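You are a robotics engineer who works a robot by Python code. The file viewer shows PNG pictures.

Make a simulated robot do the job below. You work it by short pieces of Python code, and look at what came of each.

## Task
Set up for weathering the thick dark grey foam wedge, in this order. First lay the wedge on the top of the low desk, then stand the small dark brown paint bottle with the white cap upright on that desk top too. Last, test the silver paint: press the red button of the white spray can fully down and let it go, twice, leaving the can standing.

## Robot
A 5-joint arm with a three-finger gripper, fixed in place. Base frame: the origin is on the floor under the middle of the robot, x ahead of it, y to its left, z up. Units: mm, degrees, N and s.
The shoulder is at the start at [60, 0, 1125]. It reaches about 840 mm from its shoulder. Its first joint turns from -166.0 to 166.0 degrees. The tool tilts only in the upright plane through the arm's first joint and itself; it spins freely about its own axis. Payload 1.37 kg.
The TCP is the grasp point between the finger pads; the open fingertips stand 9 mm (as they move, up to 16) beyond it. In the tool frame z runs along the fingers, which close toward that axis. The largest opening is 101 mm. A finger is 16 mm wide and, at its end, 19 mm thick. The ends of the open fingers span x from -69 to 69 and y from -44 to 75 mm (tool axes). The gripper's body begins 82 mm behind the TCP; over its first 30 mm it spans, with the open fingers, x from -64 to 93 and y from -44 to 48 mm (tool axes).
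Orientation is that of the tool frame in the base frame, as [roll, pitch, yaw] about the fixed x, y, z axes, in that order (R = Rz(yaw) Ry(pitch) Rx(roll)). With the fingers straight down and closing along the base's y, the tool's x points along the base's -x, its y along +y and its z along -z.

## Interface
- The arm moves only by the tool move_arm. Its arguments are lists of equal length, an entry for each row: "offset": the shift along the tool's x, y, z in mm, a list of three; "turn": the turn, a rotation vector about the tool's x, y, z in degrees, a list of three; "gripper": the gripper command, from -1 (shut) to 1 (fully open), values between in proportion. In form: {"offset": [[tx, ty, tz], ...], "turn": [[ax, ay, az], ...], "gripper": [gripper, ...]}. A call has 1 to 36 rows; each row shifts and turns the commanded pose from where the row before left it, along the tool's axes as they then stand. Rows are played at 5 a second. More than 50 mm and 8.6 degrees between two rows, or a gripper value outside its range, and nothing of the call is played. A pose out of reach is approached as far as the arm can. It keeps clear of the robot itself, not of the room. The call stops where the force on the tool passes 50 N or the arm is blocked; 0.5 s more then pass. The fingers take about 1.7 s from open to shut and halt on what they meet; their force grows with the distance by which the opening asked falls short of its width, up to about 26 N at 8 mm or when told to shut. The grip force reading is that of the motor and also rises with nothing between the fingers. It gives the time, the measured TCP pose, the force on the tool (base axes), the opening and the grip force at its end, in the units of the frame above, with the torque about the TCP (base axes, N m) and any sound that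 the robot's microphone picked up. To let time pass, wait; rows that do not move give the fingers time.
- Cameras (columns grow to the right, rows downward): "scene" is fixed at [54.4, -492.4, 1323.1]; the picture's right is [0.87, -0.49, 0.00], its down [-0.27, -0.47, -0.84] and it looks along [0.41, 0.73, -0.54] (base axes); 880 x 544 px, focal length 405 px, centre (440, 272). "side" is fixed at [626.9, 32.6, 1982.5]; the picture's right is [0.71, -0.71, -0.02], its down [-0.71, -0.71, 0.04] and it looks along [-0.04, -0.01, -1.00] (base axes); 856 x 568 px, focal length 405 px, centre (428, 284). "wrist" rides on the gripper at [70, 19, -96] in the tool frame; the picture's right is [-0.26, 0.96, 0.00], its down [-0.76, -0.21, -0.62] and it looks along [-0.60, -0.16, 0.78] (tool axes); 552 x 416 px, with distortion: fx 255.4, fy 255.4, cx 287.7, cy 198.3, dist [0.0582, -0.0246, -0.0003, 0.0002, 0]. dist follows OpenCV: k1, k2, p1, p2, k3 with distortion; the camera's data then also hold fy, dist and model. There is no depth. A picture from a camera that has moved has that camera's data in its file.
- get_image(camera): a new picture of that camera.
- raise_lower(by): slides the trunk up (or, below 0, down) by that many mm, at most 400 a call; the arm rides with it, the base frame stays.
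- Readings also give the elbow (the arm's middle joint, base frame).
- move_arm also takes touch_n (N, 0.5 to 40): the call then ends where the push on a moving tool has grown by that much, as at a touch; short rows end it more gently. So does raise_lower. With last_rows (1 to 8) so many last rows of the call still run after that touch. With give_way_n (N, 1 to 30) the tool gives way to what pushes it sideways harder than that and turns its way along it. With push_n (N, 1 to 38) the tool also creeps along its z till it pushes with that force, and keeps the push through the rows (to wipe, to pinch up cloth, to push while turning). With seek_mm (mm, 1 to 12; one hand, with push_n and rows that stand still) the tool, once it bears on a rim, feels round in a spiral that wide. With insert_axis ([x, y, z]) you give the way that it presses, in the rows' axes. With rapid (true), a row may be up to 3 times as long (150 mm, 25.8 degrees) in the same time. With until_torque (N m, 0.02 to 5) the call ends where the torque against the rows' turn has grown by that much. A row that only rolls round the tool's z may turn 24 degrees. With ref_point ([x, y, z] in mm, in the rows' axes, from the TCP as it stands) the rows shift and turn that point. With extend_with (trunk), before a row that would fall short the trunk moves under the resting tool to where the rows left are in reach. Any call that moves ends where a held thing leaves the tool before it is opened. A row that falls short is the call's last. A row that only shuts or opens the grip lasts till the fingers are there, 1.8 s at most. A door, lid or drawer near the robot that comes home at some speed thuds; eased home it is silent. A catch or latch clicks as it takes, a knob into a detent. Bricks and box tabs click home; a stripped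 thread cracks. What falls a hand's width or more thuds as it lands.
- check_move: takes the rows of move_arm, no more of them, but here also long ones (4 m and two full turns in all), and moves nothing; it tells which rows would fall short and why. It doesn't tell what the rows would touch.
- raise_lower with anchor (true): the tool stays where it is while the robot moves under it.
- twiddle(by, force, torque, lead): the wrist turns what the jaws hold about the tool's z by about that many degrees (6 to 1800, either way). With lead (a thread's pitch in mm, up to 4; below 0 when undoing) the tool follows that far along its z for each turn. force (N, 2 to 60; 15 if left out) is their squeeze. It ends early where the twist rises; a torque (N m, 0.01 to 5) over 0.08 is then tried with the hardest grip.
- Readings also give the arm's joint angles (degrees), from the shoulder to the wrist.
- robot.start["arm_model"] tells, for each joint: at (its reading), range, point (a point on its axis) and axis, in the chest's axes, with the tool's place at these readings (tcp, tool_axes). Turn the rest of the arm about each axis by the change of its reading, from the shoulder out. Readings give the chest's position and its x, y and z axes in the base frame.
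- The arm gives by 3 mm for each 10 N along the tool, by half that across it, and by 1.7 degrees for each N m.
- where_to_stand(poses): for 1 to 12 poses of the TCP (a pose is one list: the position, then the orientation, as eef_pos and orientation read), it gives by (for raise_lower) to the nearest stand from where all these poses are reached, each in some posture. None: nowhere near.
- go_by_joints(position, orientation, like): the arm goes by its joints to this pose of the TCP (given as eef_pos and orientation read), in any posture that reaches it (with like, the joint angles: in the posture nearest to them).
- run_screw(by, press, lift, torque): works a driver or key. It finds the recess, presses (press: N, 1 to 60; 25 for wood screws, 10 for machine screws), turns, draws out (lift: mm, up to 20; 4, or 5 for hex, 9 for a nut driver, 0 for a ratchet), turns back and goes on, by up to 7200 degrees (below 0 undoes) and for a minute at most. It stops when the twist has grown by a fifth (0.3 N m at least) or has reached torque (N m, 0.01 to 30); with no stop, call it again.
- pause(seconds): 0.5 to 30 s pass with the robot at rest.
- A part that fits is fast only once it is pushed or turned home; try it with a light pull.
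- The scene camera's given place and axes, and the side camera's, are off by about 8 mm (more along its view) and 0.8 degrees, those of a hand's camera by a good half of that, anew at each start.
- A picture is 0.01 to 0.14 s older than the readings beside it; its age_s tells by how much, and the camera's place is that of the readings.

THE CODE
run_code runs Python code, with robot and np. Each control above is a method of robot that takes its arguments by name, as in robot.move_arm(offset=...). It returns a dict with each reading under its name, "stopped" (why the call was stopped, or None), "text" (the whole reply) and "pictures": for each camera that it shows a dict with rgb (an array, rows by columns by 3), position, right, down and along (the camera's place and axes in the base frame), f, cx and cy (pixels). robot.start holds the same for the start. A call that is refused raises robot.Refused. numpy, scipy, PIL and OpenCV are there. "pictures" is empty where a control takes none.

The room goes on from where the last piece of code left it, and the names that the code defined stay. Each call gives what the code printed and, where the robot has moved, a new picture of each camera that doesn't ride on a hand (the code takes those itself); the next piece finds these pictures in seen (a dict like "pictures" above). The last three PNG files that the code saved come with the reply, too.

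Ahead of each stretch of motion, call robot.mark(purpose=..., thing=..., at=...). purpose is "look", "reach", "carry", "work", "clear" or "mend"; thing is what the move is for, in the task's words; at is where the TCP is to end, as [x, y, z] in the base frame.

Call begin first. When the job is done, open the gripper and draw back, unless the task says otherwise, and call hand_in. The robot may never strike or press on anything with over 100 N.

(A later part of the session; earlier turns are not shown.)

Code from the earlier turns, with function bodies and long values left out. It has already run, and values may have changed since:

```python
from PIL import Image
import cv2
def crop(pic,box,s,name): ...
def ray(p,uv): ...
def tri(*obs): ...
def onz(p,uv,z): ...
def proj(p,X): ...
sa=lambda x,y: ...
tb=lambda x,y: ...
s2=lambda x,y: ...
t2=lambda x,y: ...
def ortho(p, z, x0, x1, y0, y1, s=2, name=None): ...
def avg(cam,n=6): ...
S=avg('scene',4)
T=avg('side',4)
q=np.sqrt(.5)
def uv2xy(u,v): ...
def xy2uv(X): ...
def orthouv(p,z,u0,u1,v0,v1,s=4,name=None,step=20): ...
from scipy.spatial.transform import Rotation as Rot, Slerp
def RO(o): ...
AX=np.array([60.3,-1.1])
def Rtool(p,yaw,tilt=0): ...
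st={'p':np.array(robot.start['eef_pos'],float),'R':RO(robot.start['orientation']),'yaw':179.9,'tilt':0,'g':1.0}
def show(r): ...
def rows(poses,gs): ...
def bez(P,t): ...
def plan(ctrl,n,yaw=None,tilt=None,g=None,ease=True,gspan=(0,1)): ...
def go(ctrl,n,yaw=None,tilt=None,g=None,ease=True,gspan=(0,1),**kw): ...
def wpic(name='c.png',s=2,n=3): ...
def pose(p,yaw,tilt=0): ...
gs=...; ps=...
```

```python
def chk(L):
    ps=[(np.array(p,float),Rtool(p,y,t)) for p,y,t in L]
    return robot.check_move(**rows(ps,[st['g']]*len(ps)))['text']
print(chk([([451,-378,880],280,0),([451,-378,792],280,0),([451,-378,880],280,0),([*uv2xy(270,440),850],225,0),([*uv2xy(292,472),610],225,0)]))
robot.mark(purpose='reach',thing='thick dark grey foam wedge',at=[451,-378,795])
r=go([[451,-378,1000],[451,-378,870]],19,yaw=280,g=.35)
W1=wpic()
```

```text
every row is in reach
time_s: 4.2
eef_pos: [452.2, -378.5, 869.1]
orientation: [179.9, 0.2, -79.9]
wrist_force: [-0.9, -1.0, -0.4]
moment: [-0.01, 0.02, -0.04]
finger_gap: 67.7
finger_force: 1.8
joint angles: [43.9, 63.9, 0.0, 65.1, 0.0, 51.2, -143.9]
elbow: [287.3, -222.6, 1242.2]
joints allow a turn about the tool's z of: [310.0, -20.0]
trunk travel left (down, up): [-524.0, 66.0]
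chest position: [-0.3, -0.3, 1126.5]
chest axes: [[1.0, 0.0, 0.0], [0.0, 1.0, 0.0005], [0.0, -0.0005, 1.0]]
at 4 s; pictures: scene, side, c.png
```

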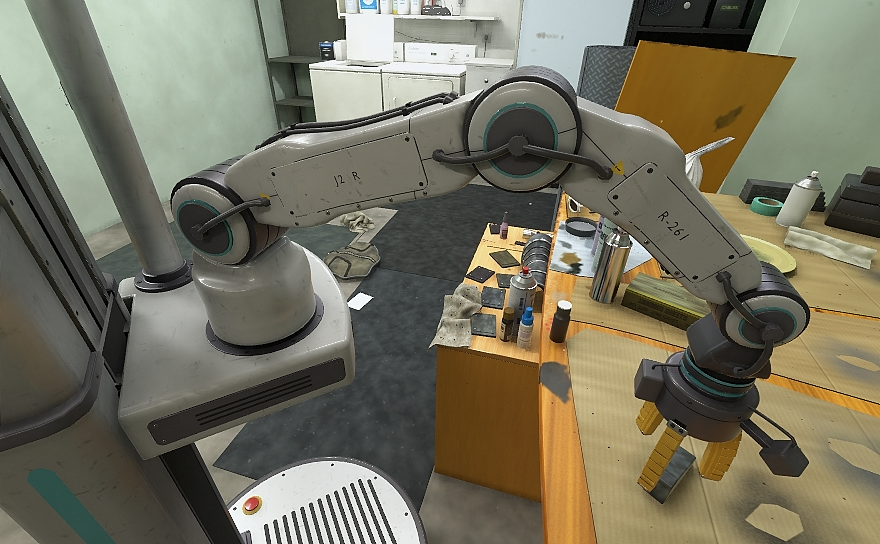

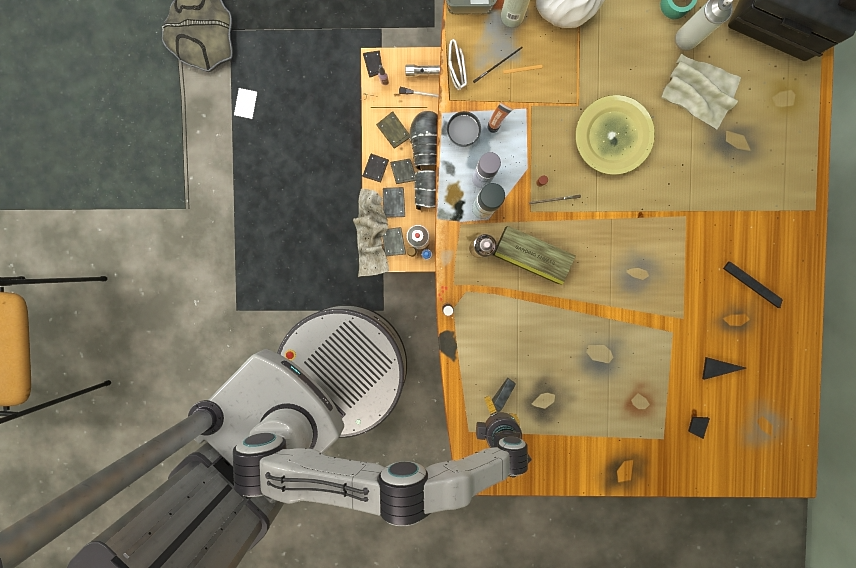

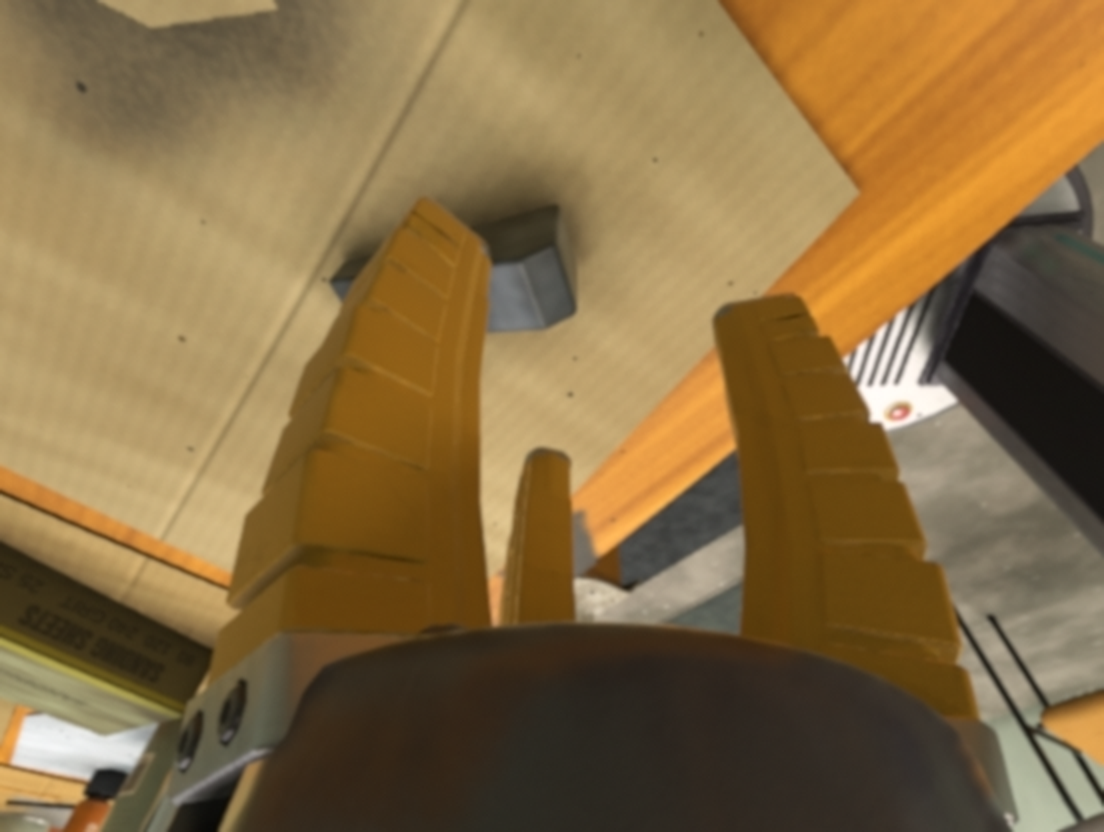

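```python
w2=lambda x,y:(x/2-.5,y/2-.5)
for n,a,b,c in [('farR',(686,340),(552,287),(330,280)),('ridgeL',(335,405),(298,532),(546,328)),('ridgeR',(512,540),(388,592),(523,261)),('edgeL',(285,470),(275,560),(577,312)),('edgeR',(460,603),(355,622),(555,246)),('botR',(382,757),None,(558,205))]:
    print(n,tri((S,s2(*a)),(W1,w2(*c))), tri((T,t2(*b)),(W1,w2(*c))) if b else '')
print('spot',tri((S,s2(253,436)),(W1,w2(575,358))),tri((T,t2(117,365)),(W1,w2(575,358))))
print('spot',tri((S,s2(783,46)),(W1,w2(182,339))))
def toolcam(p,r):
    R=RO(r['orientation']).inv();d=dict(p)
    d['position']=R.apply(p['position']-np.array(r['eef_pos']))
    for k in('right','down','along'): d[k]=R.apply(p[k])
    return d
C1=toolcam(W1,r);print(C1['position'])
for n,c in [('f210',(548,450)),('f210 l',(527,455)),('f210 r',(570,455)),('f90',(716,318)),('f-30',(488,245))]:
    print(n,onz(C1,w2(*c),10),onz(C1,w2(*c),15))
crop(W1,(150,80,420,260),4,'c.png')
crop(seen['scene'],(620,340,820,520),5,'a.png')
```

```text
farR (array([ 546.7, -372.6,  781.4]), [0.4, 0.4]) (array([ 549.4, -374.9,  781.4]), [3.6, 3.6])
ridgeL (array([ 463.7, -360.4,  810.7]), [1.2, 1.2]) (array([ 465.6, -364.9,  814.7]), [3.0, 3.0])
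ridgeR (array([ 467.4, -386.3,  811.6]), [0.7, 0.7]) (array([ 470.2, -389.9,  815.4]), [3.8, 3.8])
edgeL (array([ 452.7, -362.2,  804.9]), [1.5, 1.5]) (array([ 455.5, -367.5,  810.1]), [3.7, 3.7])
edgeR (array([ 457.3, -387.4,  805.3]), [1.0, 1.0]) (array([ 459.5, -391.6,  811.1]), [3.0, 3.0])
botR (array([ 457.1, -387.9,  765.7]), [0.5, 0.5]) 
spot (array([ 452.5, -353.2,  811.5]), [4.0, 4.0]) (array([ 458.3, -319.4,  767.2]), [1.3, 1.3])
spot (array([ 634.7, -341.8,  761.4]), [0.1, 0.1])
[ 71.02203644  20.39586595 -96.51305089]
f210 [-26.5 -14.8  10. ] [-31.1 -16.5  15. ]
f210 l [-26.8 -21.3  10. ] [-31.4 -23.3  15. ]
f210 r [-30.2  -9.2  10. ] [-34.9 -10.6  15. ]
f90 [ 4.2 36.2 10. ] [ 1. 37. 15.]
f-30 [35. -9. 10.] [ 33.3 -10.4  15. ]
at 4 s; pictures: c.png, a.png
```

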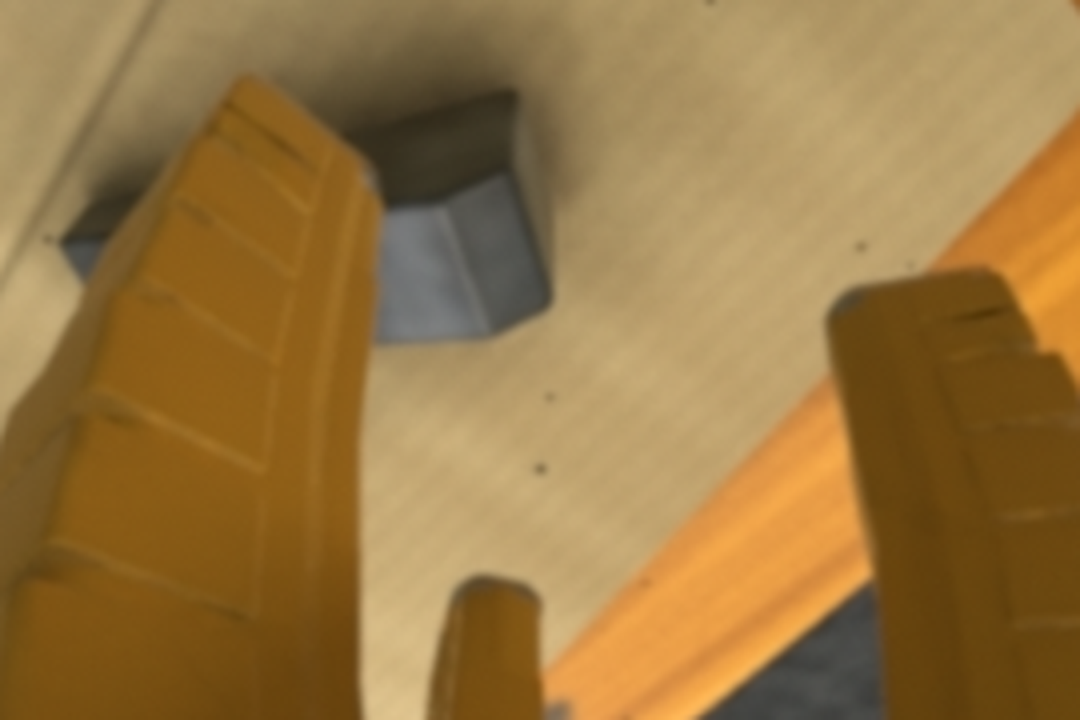

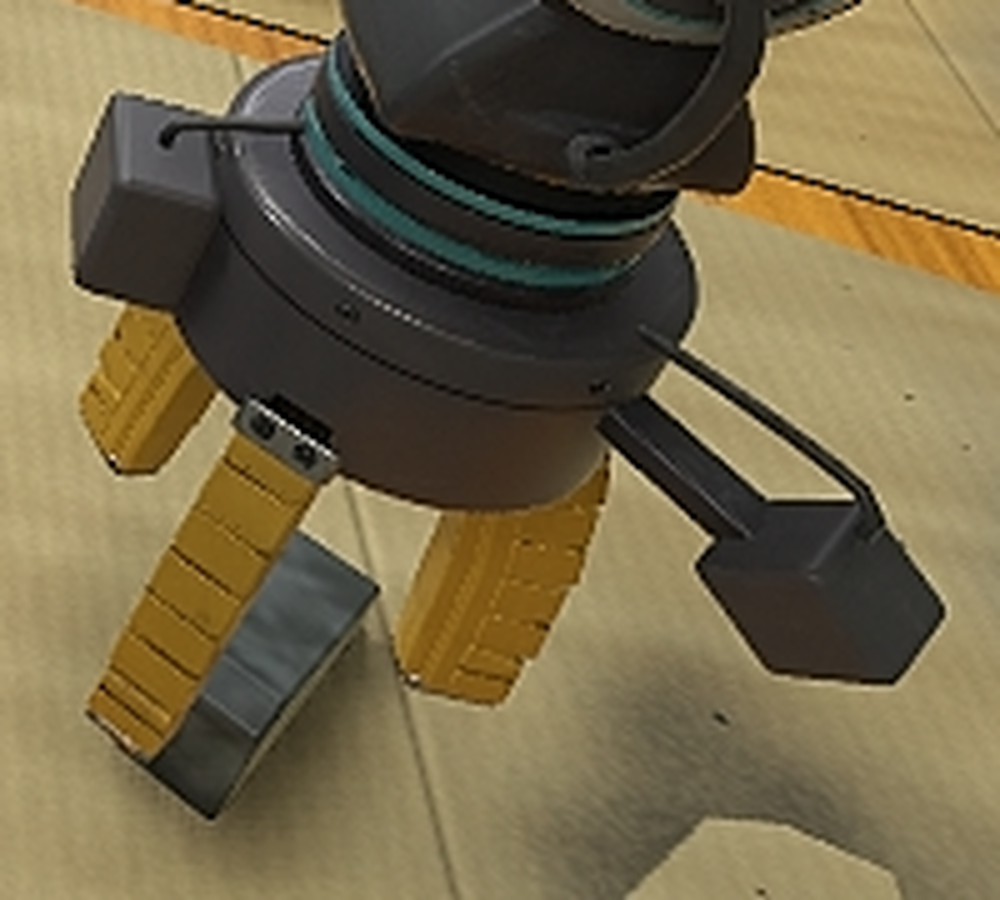

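```python
robot.mark(purpose='reach',thing='thick dark grey foam wedge',at=[453,-375,796])
r=go([[453,-375,840],[453,-375,796]],7,yaw=279.5,g=.1)
def grip(g,n=1):
    r=robot.move_arm(offset=[[0,0,0]]*n,turn=[[0,0,0]]*n,gripper=[g]*n);st['g']=g;print(r['text']);return r
W2=wpic('a.png');r2=r
r=grip(-.5,2)
W3=wpic('c.png');r3=r
```

```text
time_s: 6.3
eef_pos: [454.2, -375.7, 794.9]
orientation: [179.9, 0.2, -80.4]
wrist_force: [0.1, -0.8, -0.3]
moment: [0.01, 0.01, 0.03]
finger_gap: 53.8
finger_force: 2.3
joint angles: [43.6, 73.1, 0.0, 61.3, 0.0, 45.7, -143.1]
elbow: [304.0, -230.1, 1187.4]
joints allow a turn about the tool's z of: [310.0, -20.0]
trunk travel left (down, up): [-524.0, 66.0]
chest position: [-0.2, -0.3, 1126.5]
chest axes: [[1.0, 0.0, 0.0], [0.0, 1.0, 0.0005], [0.0, -0.0005, 1.0]]
time_s: 11.7
eef_pos: [454.5, -376.0, 795.9]
orientation: [179.9, 0.2, -80.4]
wrist_force: [0.4, -0.8, 2.3]
mean force: [0.13, -0.04, 2.41]
moment: [-0.01, 0.02, -0.03]
finger_gap: 28.9
finger_force: 15.6
joint angles: [43.6, 73.1, 0.0, 61.3, 0.0, 45.8, -143.1]
elbow: [301.7, -232.6, 1187.4]
joints allow a turn about the tool's z of: [310.0, -20.0]
trunk travel left (down, up): [-524.0, 66.0]
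chest position: [-0.4, -0.1, 1126.5]
chest axes: [[1.0, 0.0, 0.0002], [0.0, 1.0, 0.0004], [-0.0002, -0.0004, 1.0]]
at 12 s; pictures: scene, side, a.png, c.png
```

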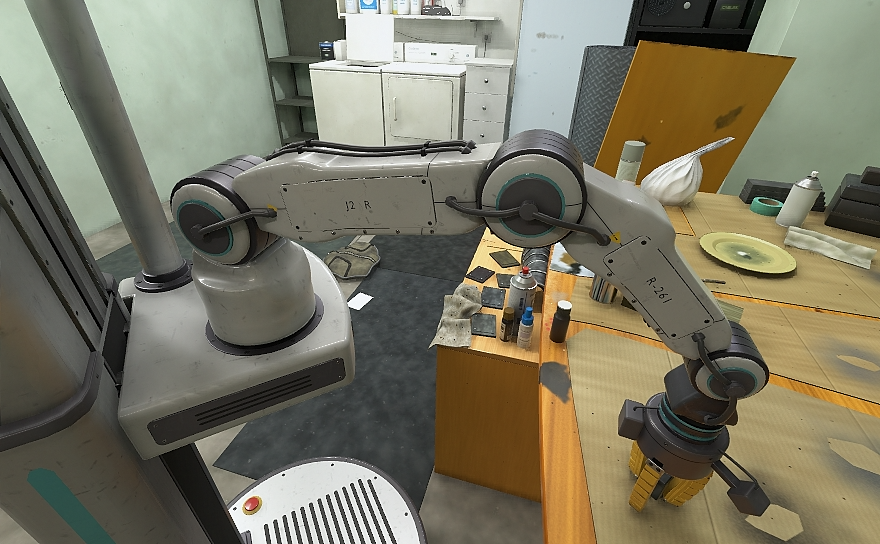

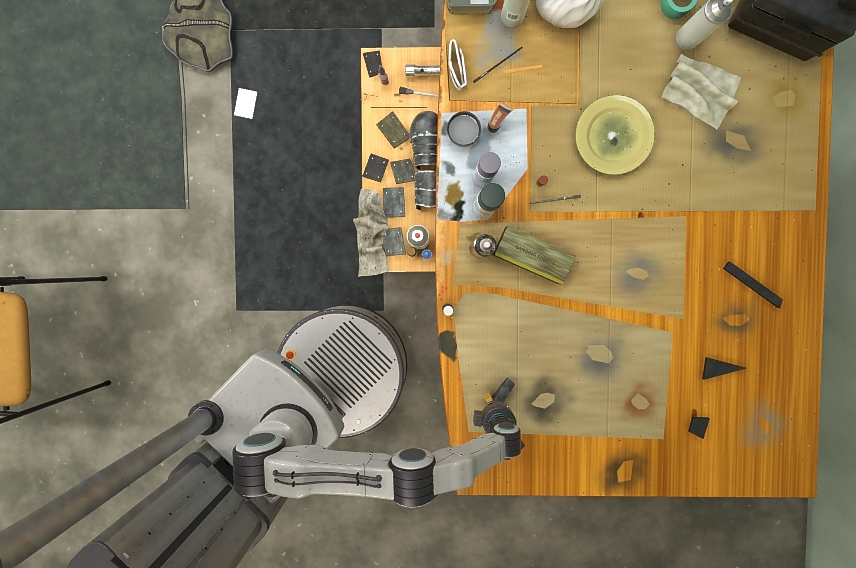

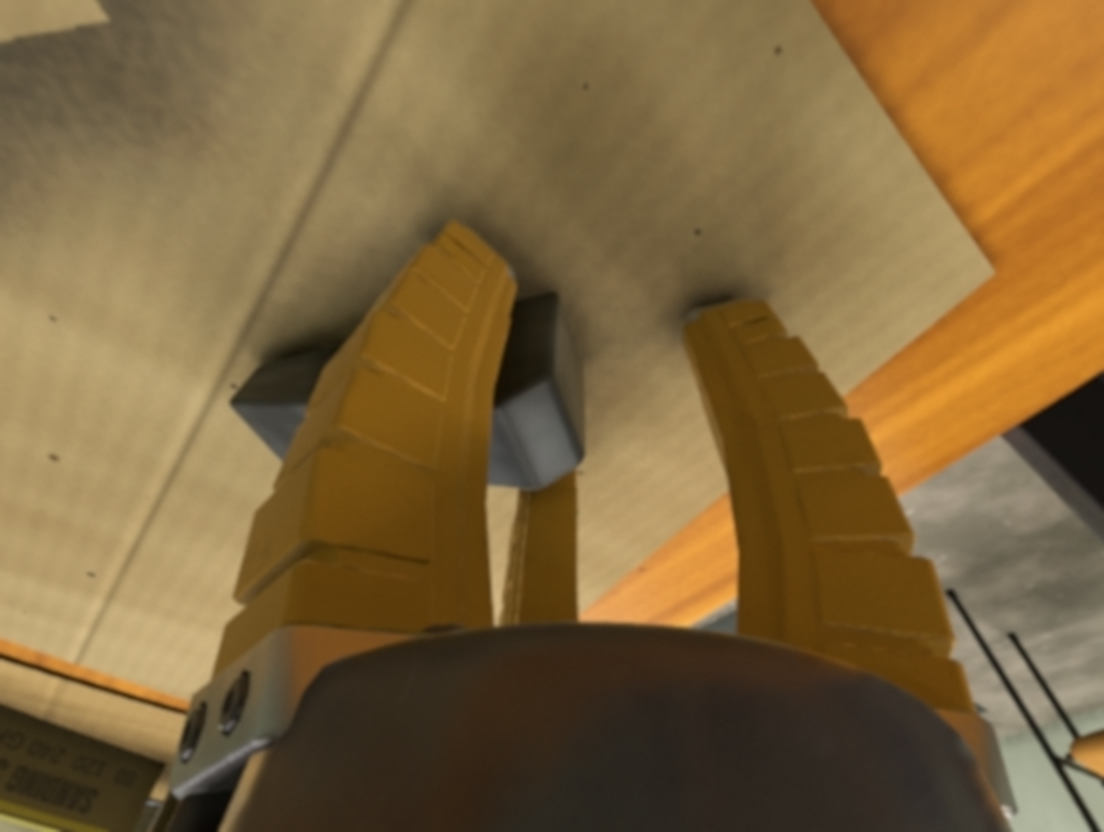

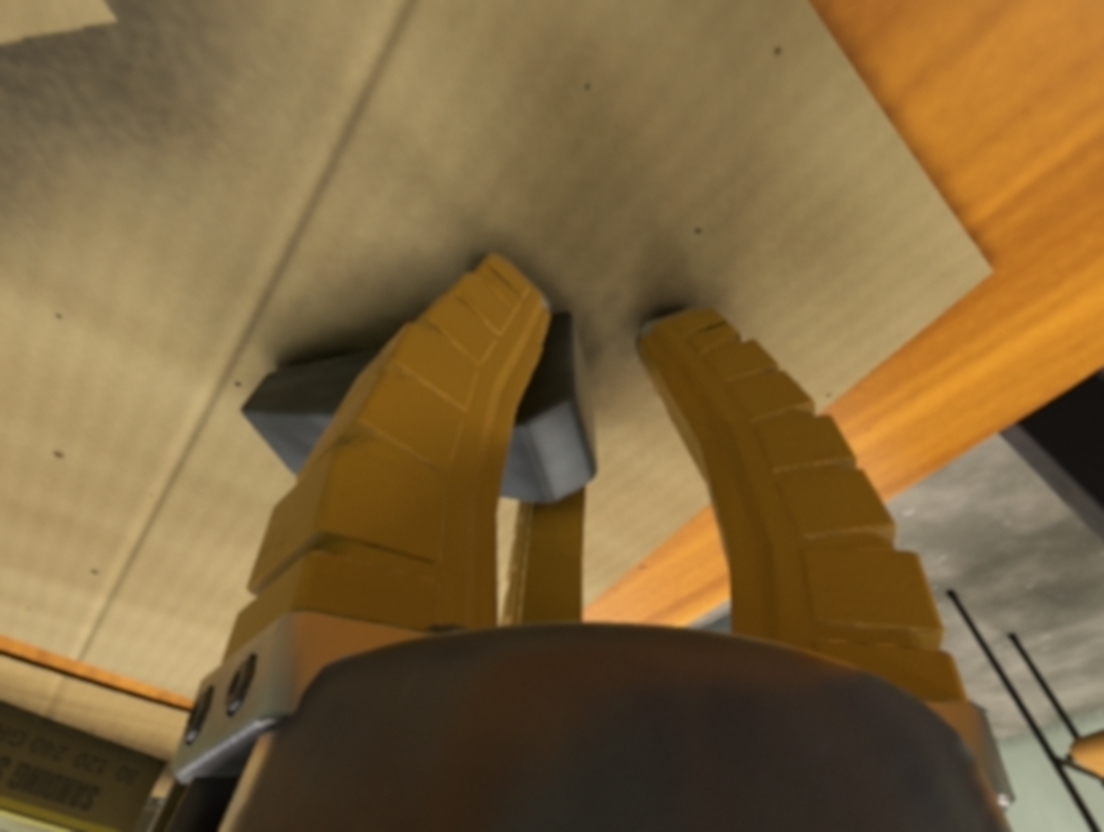

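```python
robot.mark(purpose='carry',thing='thick dark grey foam wedge',at=[*uv2xy(296,472),620])
r=go([[453,-375,850],[453,-360,870]],5)
W4=wpic('c.png',n=1);r4=r
```

```text
time_s: 13.2
eef_pos: [454.3, -359.4, 869.4]
orientation: [-180.0, 0.1, -80.4]
wrist_force: [-0.9, 0.0, 0.4]
moment: [0.03, 0.01, 0.01]
finger_gap: 28.2
finger_force: 14.6
joint angles: [42.4, 62.0, 0.0, 69.9, 0.0, 48.3, -141.9]
elbow: [292.4, -209.0, 1252.8]
joints allow a turn about the tool's z of: [310.0, -30.0]
trunk travel left (down, up): [-524.0, 66.0]
chest position: [-0.2, -0.3, 1126.5]
chest axes: [[1.0, 0.0, 0.0], [0.0, 1.0, 0.0005], [0.0, -0.0005, 1.0]]
at 13 s; pictures: scene, side, c.png
```

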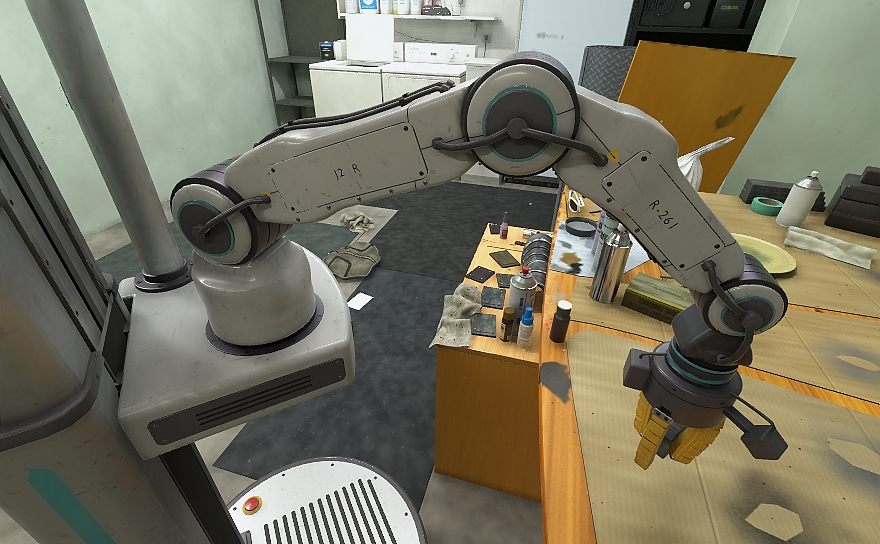

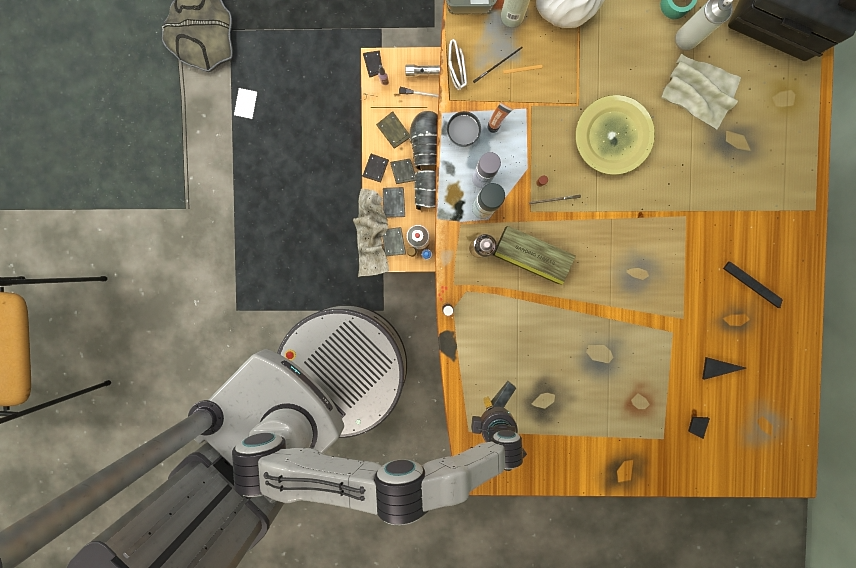

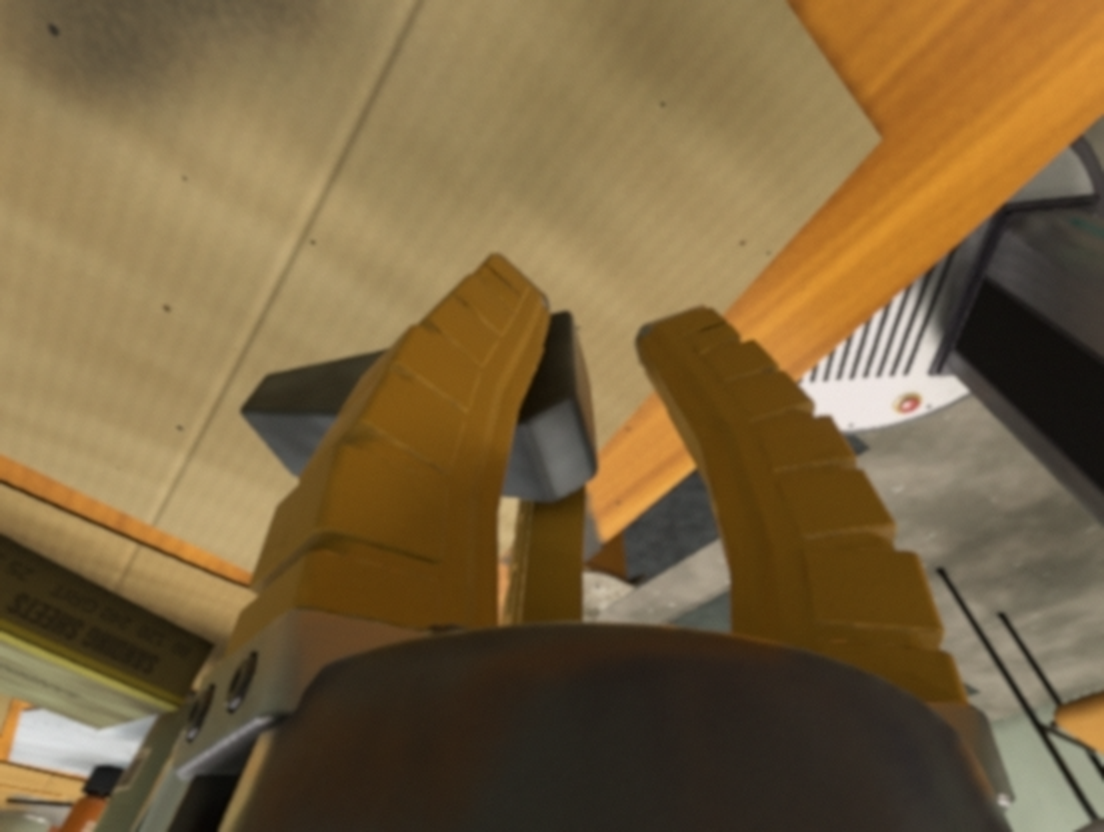

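```python
Z={}
for n,a,b,c in [('farR',(330,280),(230,403),(241,410)),('ridgeL',(546,328),(533,490),(551,502)),('edgeL',(577,312),(584,460),(596,472)),('edgeR',(555,246),(551,378),(574,400)),('botR',(558,205),(556,292),(570,312))]:
    X,e=tri((W1,w2(*a)),(W2,w2(*b)));print(n,X,e)
for n,a,b in [('spot',(655,160),(697,232)),('spot',(701,34),(778,50)),('corner',(860,190),(995,270)),('spot',(182,339),(53,457))]:
    print(n,tri((W1,w2(*a)),(W2,w2(*b))))
C4=toolcam(W4,r4)
for n,c,z in [('farR',(241,410),781),('ridgeL',(551,502),811),('edgeL',(596,472),805),('edgeR',(574,400),805),('botR',(570,312),765)]:
    print(n,onz(C4,w2(*c),795.5-z))
ctrl=[[445,-260,940],[415,110,960],[522,124,880],[*uv2xy(287,466),730]]
ps,_,_,_=plan(ctrl,24,yaw=225)
for p,R in ps[7:19]: print(p.round(),(p+R.apply([0,-92,32])).round())
print(np.linalg.norm(rows(ps,[0]*24)['offset'],axis=1).max())
r=go(ctrl,24,yaw=225)
W5=wpic('c.png',n=1);r5=r
```

```text
farR [ 542.6 -375.4  787.8] [0.4, 0.4]
ridgeL [ 463.6 -364.7  815.5] [0.9, 0.9]
edgeL [ 452.5 -365.6  808.1] [0.5, 0.5]
edgeR [ 457.1 -389.8  808.7] [0.3, 0.3]
botR [ 456.9 -391.4  774.7] [0.4, 0.4]
spot (array([ 421.5, -401.5,  770.1]), [0.8, 0.8])
spot (array([ 405.7, -434.8,  761.5]), [0.7, 0.7])
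corner (array([ 345.1, -381.6,  765.6]), [1.0, 1.0])
spot (array([ 628.6, -345.1,  767.9]), [0.2, 0.2])
farR [  7.  -92.9  14.5]
ridgeL [-19.6 -10.5 -15.5]
edgeL [-18.6   1.   -9.5]
edgeR [ 4.4  1.9 -9.5]
botR [ 4.2  0.5 30.5]
[ 445. -205.  917.] [ 537. -213.  885.]
[ 445. -169.  921.] [ 536. -182.  889.]
[ 446. -132.  923.] [ 537. -149.  891.]
[448. -93. 924.] [ 537. -116.  892.]
[452. -54. 922.] [540. -82. 890.]
[457. -16. 917.] [543. -49. 885.]
[465.  21. 908.] [549. -17. 876.]
[475.  55. 894.] [556.  12. 862.]
[487.  83. 875.] [566.  36. 843.]
[500. 103. 851.] [576.  52. 819.]
[511. 115. 825.] [585.  60. 793.]
[520. 122. 799.] [591.  64. 767.]
39.26519688447959
time_s: 18.2
eef_pos: [532.6, 127.5, 728.6]
orientation: [179.9, -0.2, -134.7]
wrist_force: [-0.8, -1.6, -0.1]
moment: [0.0, -0.01, 0.0]
finger_gap: 28.2
finger_force: 14.5
joint angles: [-15.0, 75.0, 0.0, 76.7, 0.0, 28.4, -30.3]
elbow: [381.2, 83.9, 1177.3]
joints allow a turn about the tool's z of: [200.0, -140.0]
trunk travel left (down, up): [-524.0, 66.0]
chest position: [-0.3, 0.6, 1126.9]
chest axes: [[1.0, 0.0, 0.0], [0.0, 1.0, -0.0007], [0.0, 0.0007, 1.0]]
at 18 s; pictures: scene, side, c.png
```

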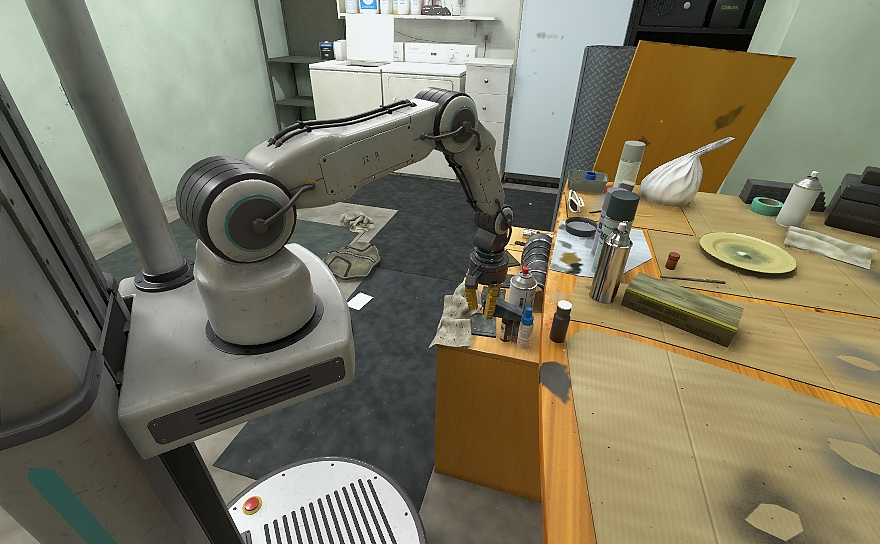

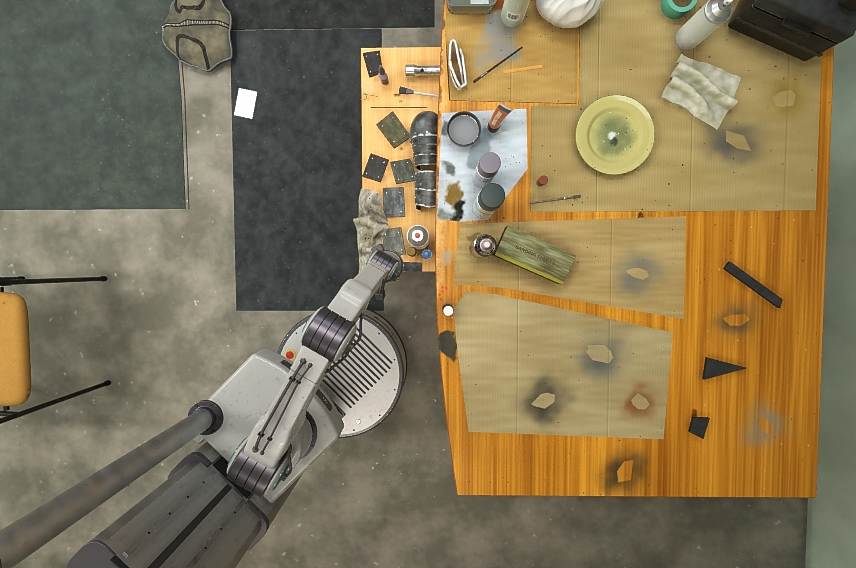

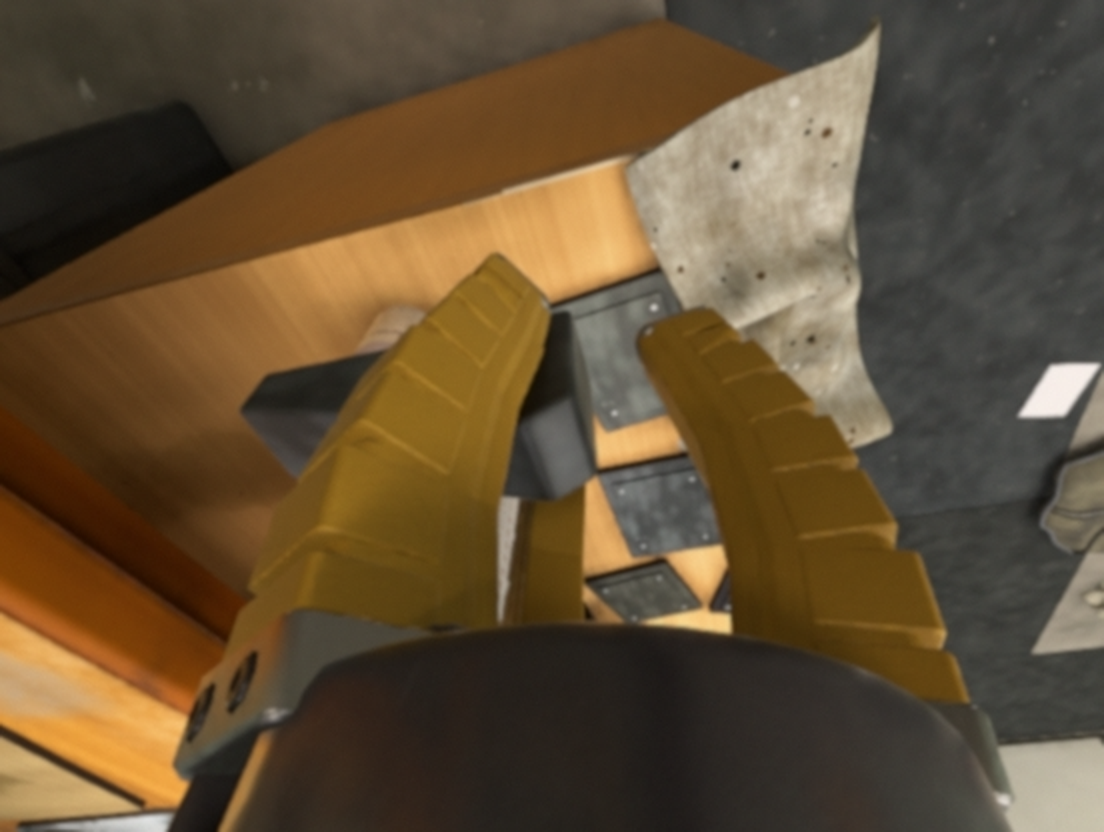

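```python
S5=avg('scene',3);T5=avg('side',3);W5=avg('wrist',3)
orthouv(W5,590,200,440,430,700,4,'a.png')
crop(S5,(440,240,580,370),7,'b.png');crop(T5,(350,210,460,320),9,'c.png')
```

```text
at 18 s; pictures: a.png, b.png, c.png
```

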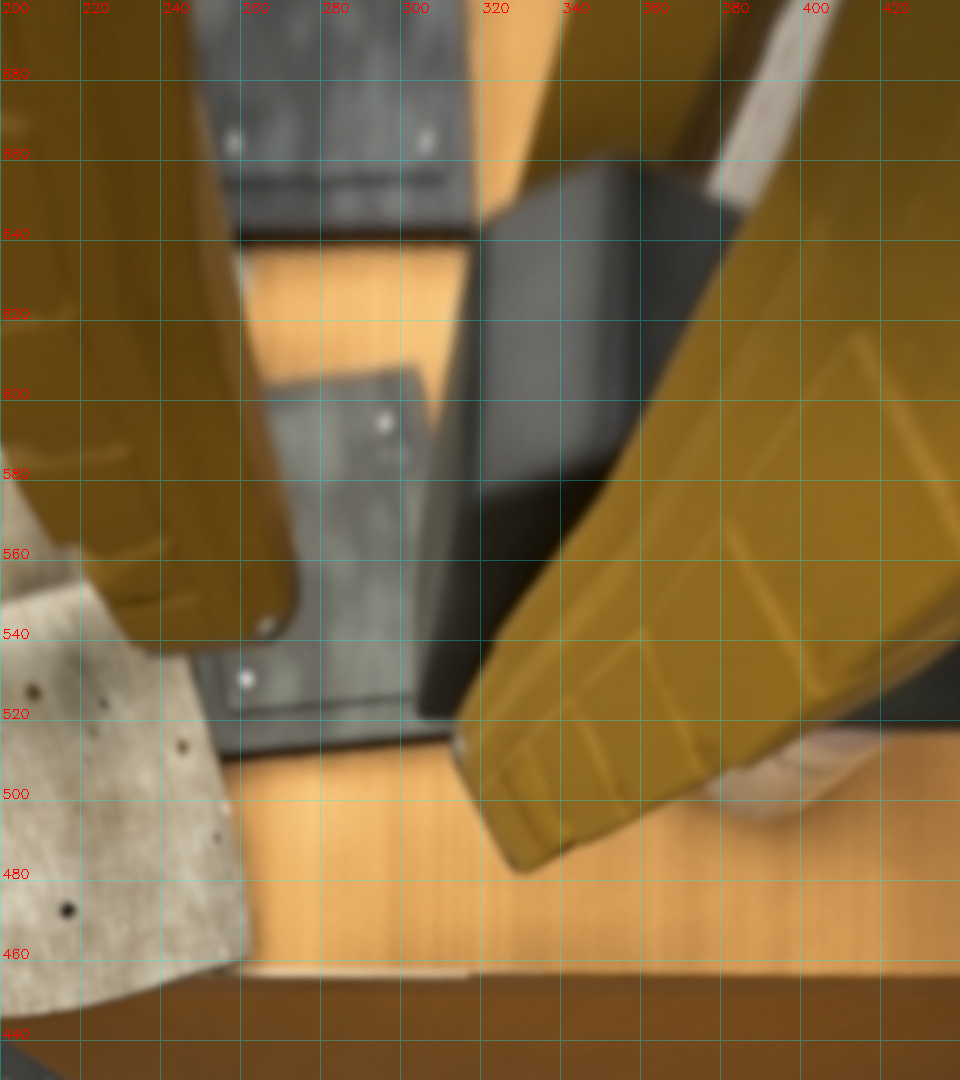

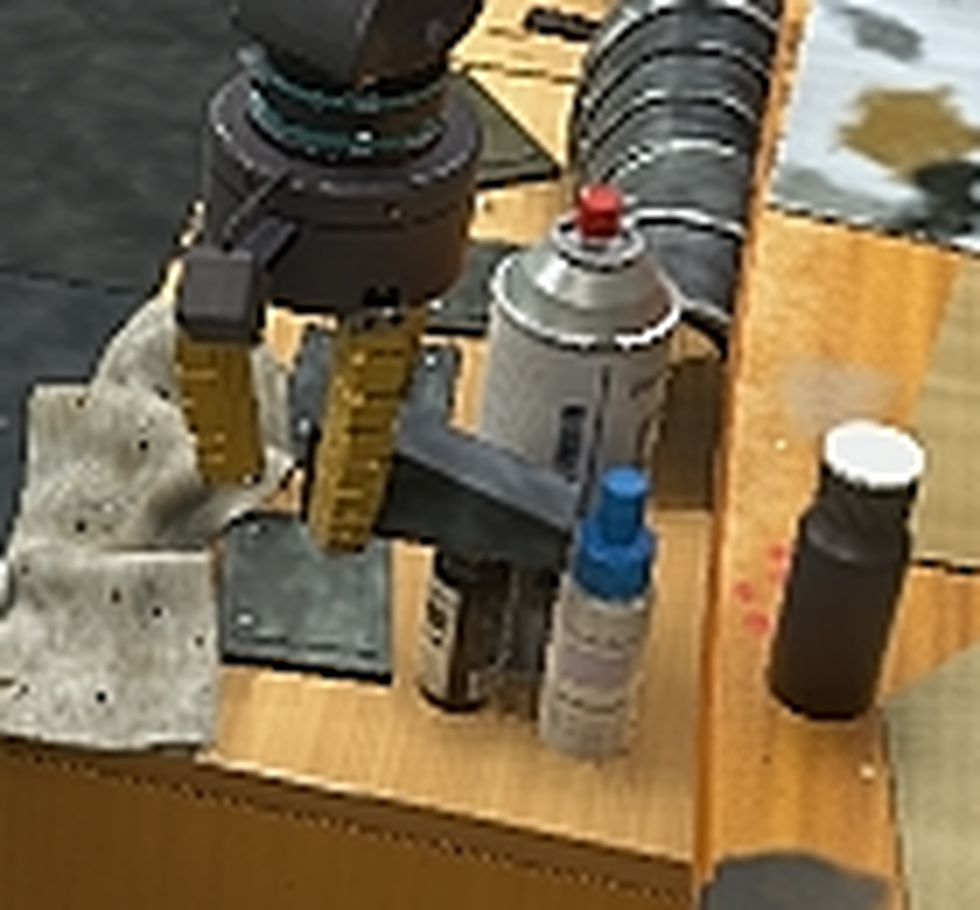

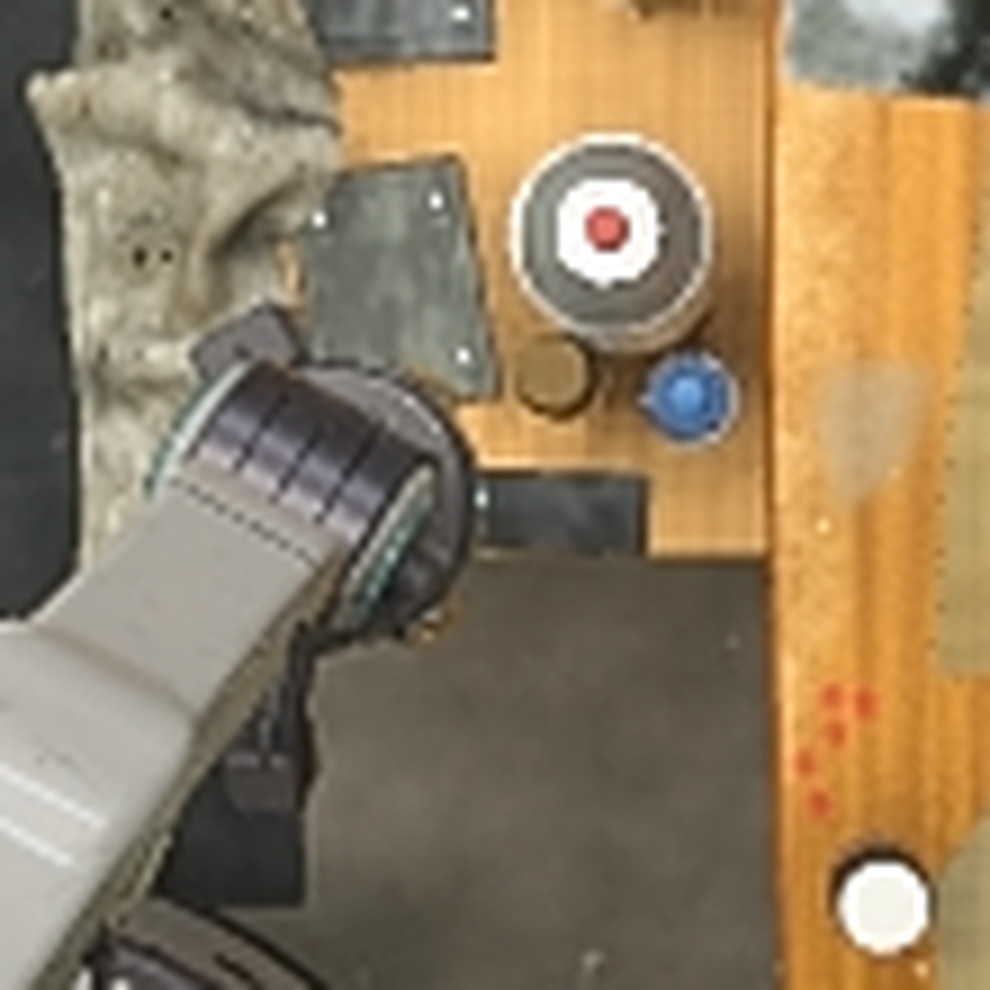

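```python
t3=lambda x,y:(350+x/9,210+y/9)
s3=lambda x,y:(440+x/7,240+y/7)
for n,c,z in [('thin far',(648,478),717),('thin near',(648,556),717),('mid far',(480,470),738),('mid near',(480,552),738),('edge',(700,557),590),('gold',(552,374),687),('blue',(690,398),690),('btn',(607,228),791),('cap',(884,906),853),('cap l',(839,906),853),('cap r',(929,906),853)]:
    X=onz(T5,t3(*c),z);print(n,X,xy2uv(X))
print(xy2uv(r5['eef_pos']))
for n,a,b in [('thin near top',(570,535),(648,556)),('thin far top',(580,488),(648,478)),('cap',(875,452),(884,906)),('btn',(601,196),(607,228))]:
    X,e=tri((S5,s3(*a)),(T5,t3(*b)));print(n,X,xy2uv(X),e)
X,e=tri((S5,s3(570,535)),(W5,(241/2,410/2)));print(X,xy2uv(X),e)
for c in [(772,690),(880,700),(826,718)]: X=onz(S5,s3(*c),764);print(X,xy2uv(X))
```

```text
thin far [607.3  75.5 717. ] [376.  482.8]
thin near [588.2  56.4 717. ] [376.  455.8]
mid far [569.  117.3 738. ] [319.4 485.3]
mid near [549.2  97.6 738. ] [319.3 457.4]
edge [598.1  44.5 590. ] [391.5 454.4]
gold [608.8 126.7 687. ] [340.9 520.1]
blue [637.4  85.9 690. ] [390.  511.5]
btn [656.6 140.  791. ] [365.3 563.3]
cap [567.4 -74.8 853. ] [454.1 348.3]
cap l [557.5 -64.9 853. ] [440.1 348.3]
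cap r [577.3 -84.6 853. ] [468.  348.4]
[286.4 466.8]
thin near top [587.   57.7 722.2] [374.3 455.9] [2.0, 2.0]
thin far top [606.3  76.5 721.9] [374.6 482.8] [1.6, 1.6]
cap [566.6 -74.  852.4] [453.  348.3] [1.1, 1.1]
btn [656.4 140.2 790. ] [365.  563.3] [0.2, 0.2]
[586.4  59.7 722. ] [372.4 456.9] [0.4, 0.4]
[554.3 -64.1 764. ] [437.3 346.6]
[578.5 -82.7 764. ] [467.5 350.6]
[559.6 -80.7 764. ] [452.8 338.6]
at 18 s; pictures: none, as the robot has not moved
```

```python
def onx(p,uv,x):
    o,d=ray(p,uv);return (o+d*(x-o[0])/d[0]).round(1)
C5=toolcam(W5,r5)
print('outer edge of +y finger, near side')
for c in [(706,308),(742,341),(775,360),(812,400),(856,455),(895,522),(897,550),(944,630),(965,700)]:
    print(c,onx(C5,(c[0]/2,c[1]/2),8),onx(C5,(c[0]/2,c[1]/2),10))
print('inner')
for c in [(652,335),(715,420),(760,520),(775,630)]: print(c,onx(C5,(c[0]/2,c[1]/2),9))
CS=toolcam(S5,r5)
for c in [(175,345),(180,400),(190,440),(200,482),(262,475),(250,350)]: print('scene',c,onx(CS,s3(*c),8))
```

```text
outer edge of +y finger, near side
(706, 308) [ 8.  32.7  6.6] [10.  32.3  3.3]
(742, 341) [ 8.  36.7 -8.9] [ 10.   36.2 -11.7]
(775, 360) [  8.   40.6 -17.1] [ 10.   39.9 -19.7]
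(812, 400) [  8.   42.8 -29.7] [ 10.   42.  -31.8]
(856, 455) [  8.   44.2 -42.8] [ 10.   43.4 -44.5]
(895, 522) [  8.   44.  -54.6] [ 10.   43.2 -55.9]
(897, 550) [  8.   42.5 -58.4] [ 10.   41.7 -59.6]
(944, 630) [  8.   42.5 -68.2] [ 10.   41.7 -69.1]
(965, 700) [  8.   40.8 -74.8] [ 10.   40.1 -75.5]
inner
(652, 335) [ 9.  19.8 -0.8]
(715, 420) [  9.   26.9 -31. ]
(760, 520) [  9.   28.4 -52. ]
(775, 630) [  9.   25.8 -66.7]
scene (175, 345) [  8.   51.9 -43.5]
scene (180, 400) [  8.   49.4 -21.1]
scene (190, 440) [ 8.  45.3 -4.9]
scene (200, 482) [ 8.  41.  12.5]
scene (262, 475) [ 8.  19.6  5. ]
scene (250, 350) [  8.   26.4 -46.2]
at 18 s; pictures: none, as the robot has not moved
```

```python
r=go([[*uv2xy(294,465),690],[*uv2xy(295,465.5),636]],8,tilt=4)
W6=wpic('c.png',n=1);r6=r
S6=avg('scene',1);T6=avg('side',1)
crop(S6,(440,240,580,370),7,'a.png');crop(T6,(350,210,460,320),9,'b.png')
```

```text
time_s: 20.1
eef_pos: [538.9, 122.5, 634.0]
orientation: [-177.8, 3.7, -134.9]
wrist_force: [-0.3, 0.0, -0.7]
moment: [0.01, 0.01, -0.01]
finger_gap: 28.2
finger_force: 14.5
joint angles: [-14.2, 89.0, 0.0, 67.4, 0.0, 19.5, -30.8]
elbow: [388.3, 82.2, 1098.3]
joints allow a turn about the tool's z of: [200.0, -140.0]
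trunk travel left (down, up): [-524.0, 66.0]
chest position: [-0.3, 0.6, 1126.9]
chest axes: [[1.0, 0.0, 0.0], [0.0, 1.0, -0.0007], [0.0, 0.0007, 1.0]]
at 20 s; pictures: scene, side, c.png, a.png, b.png
```

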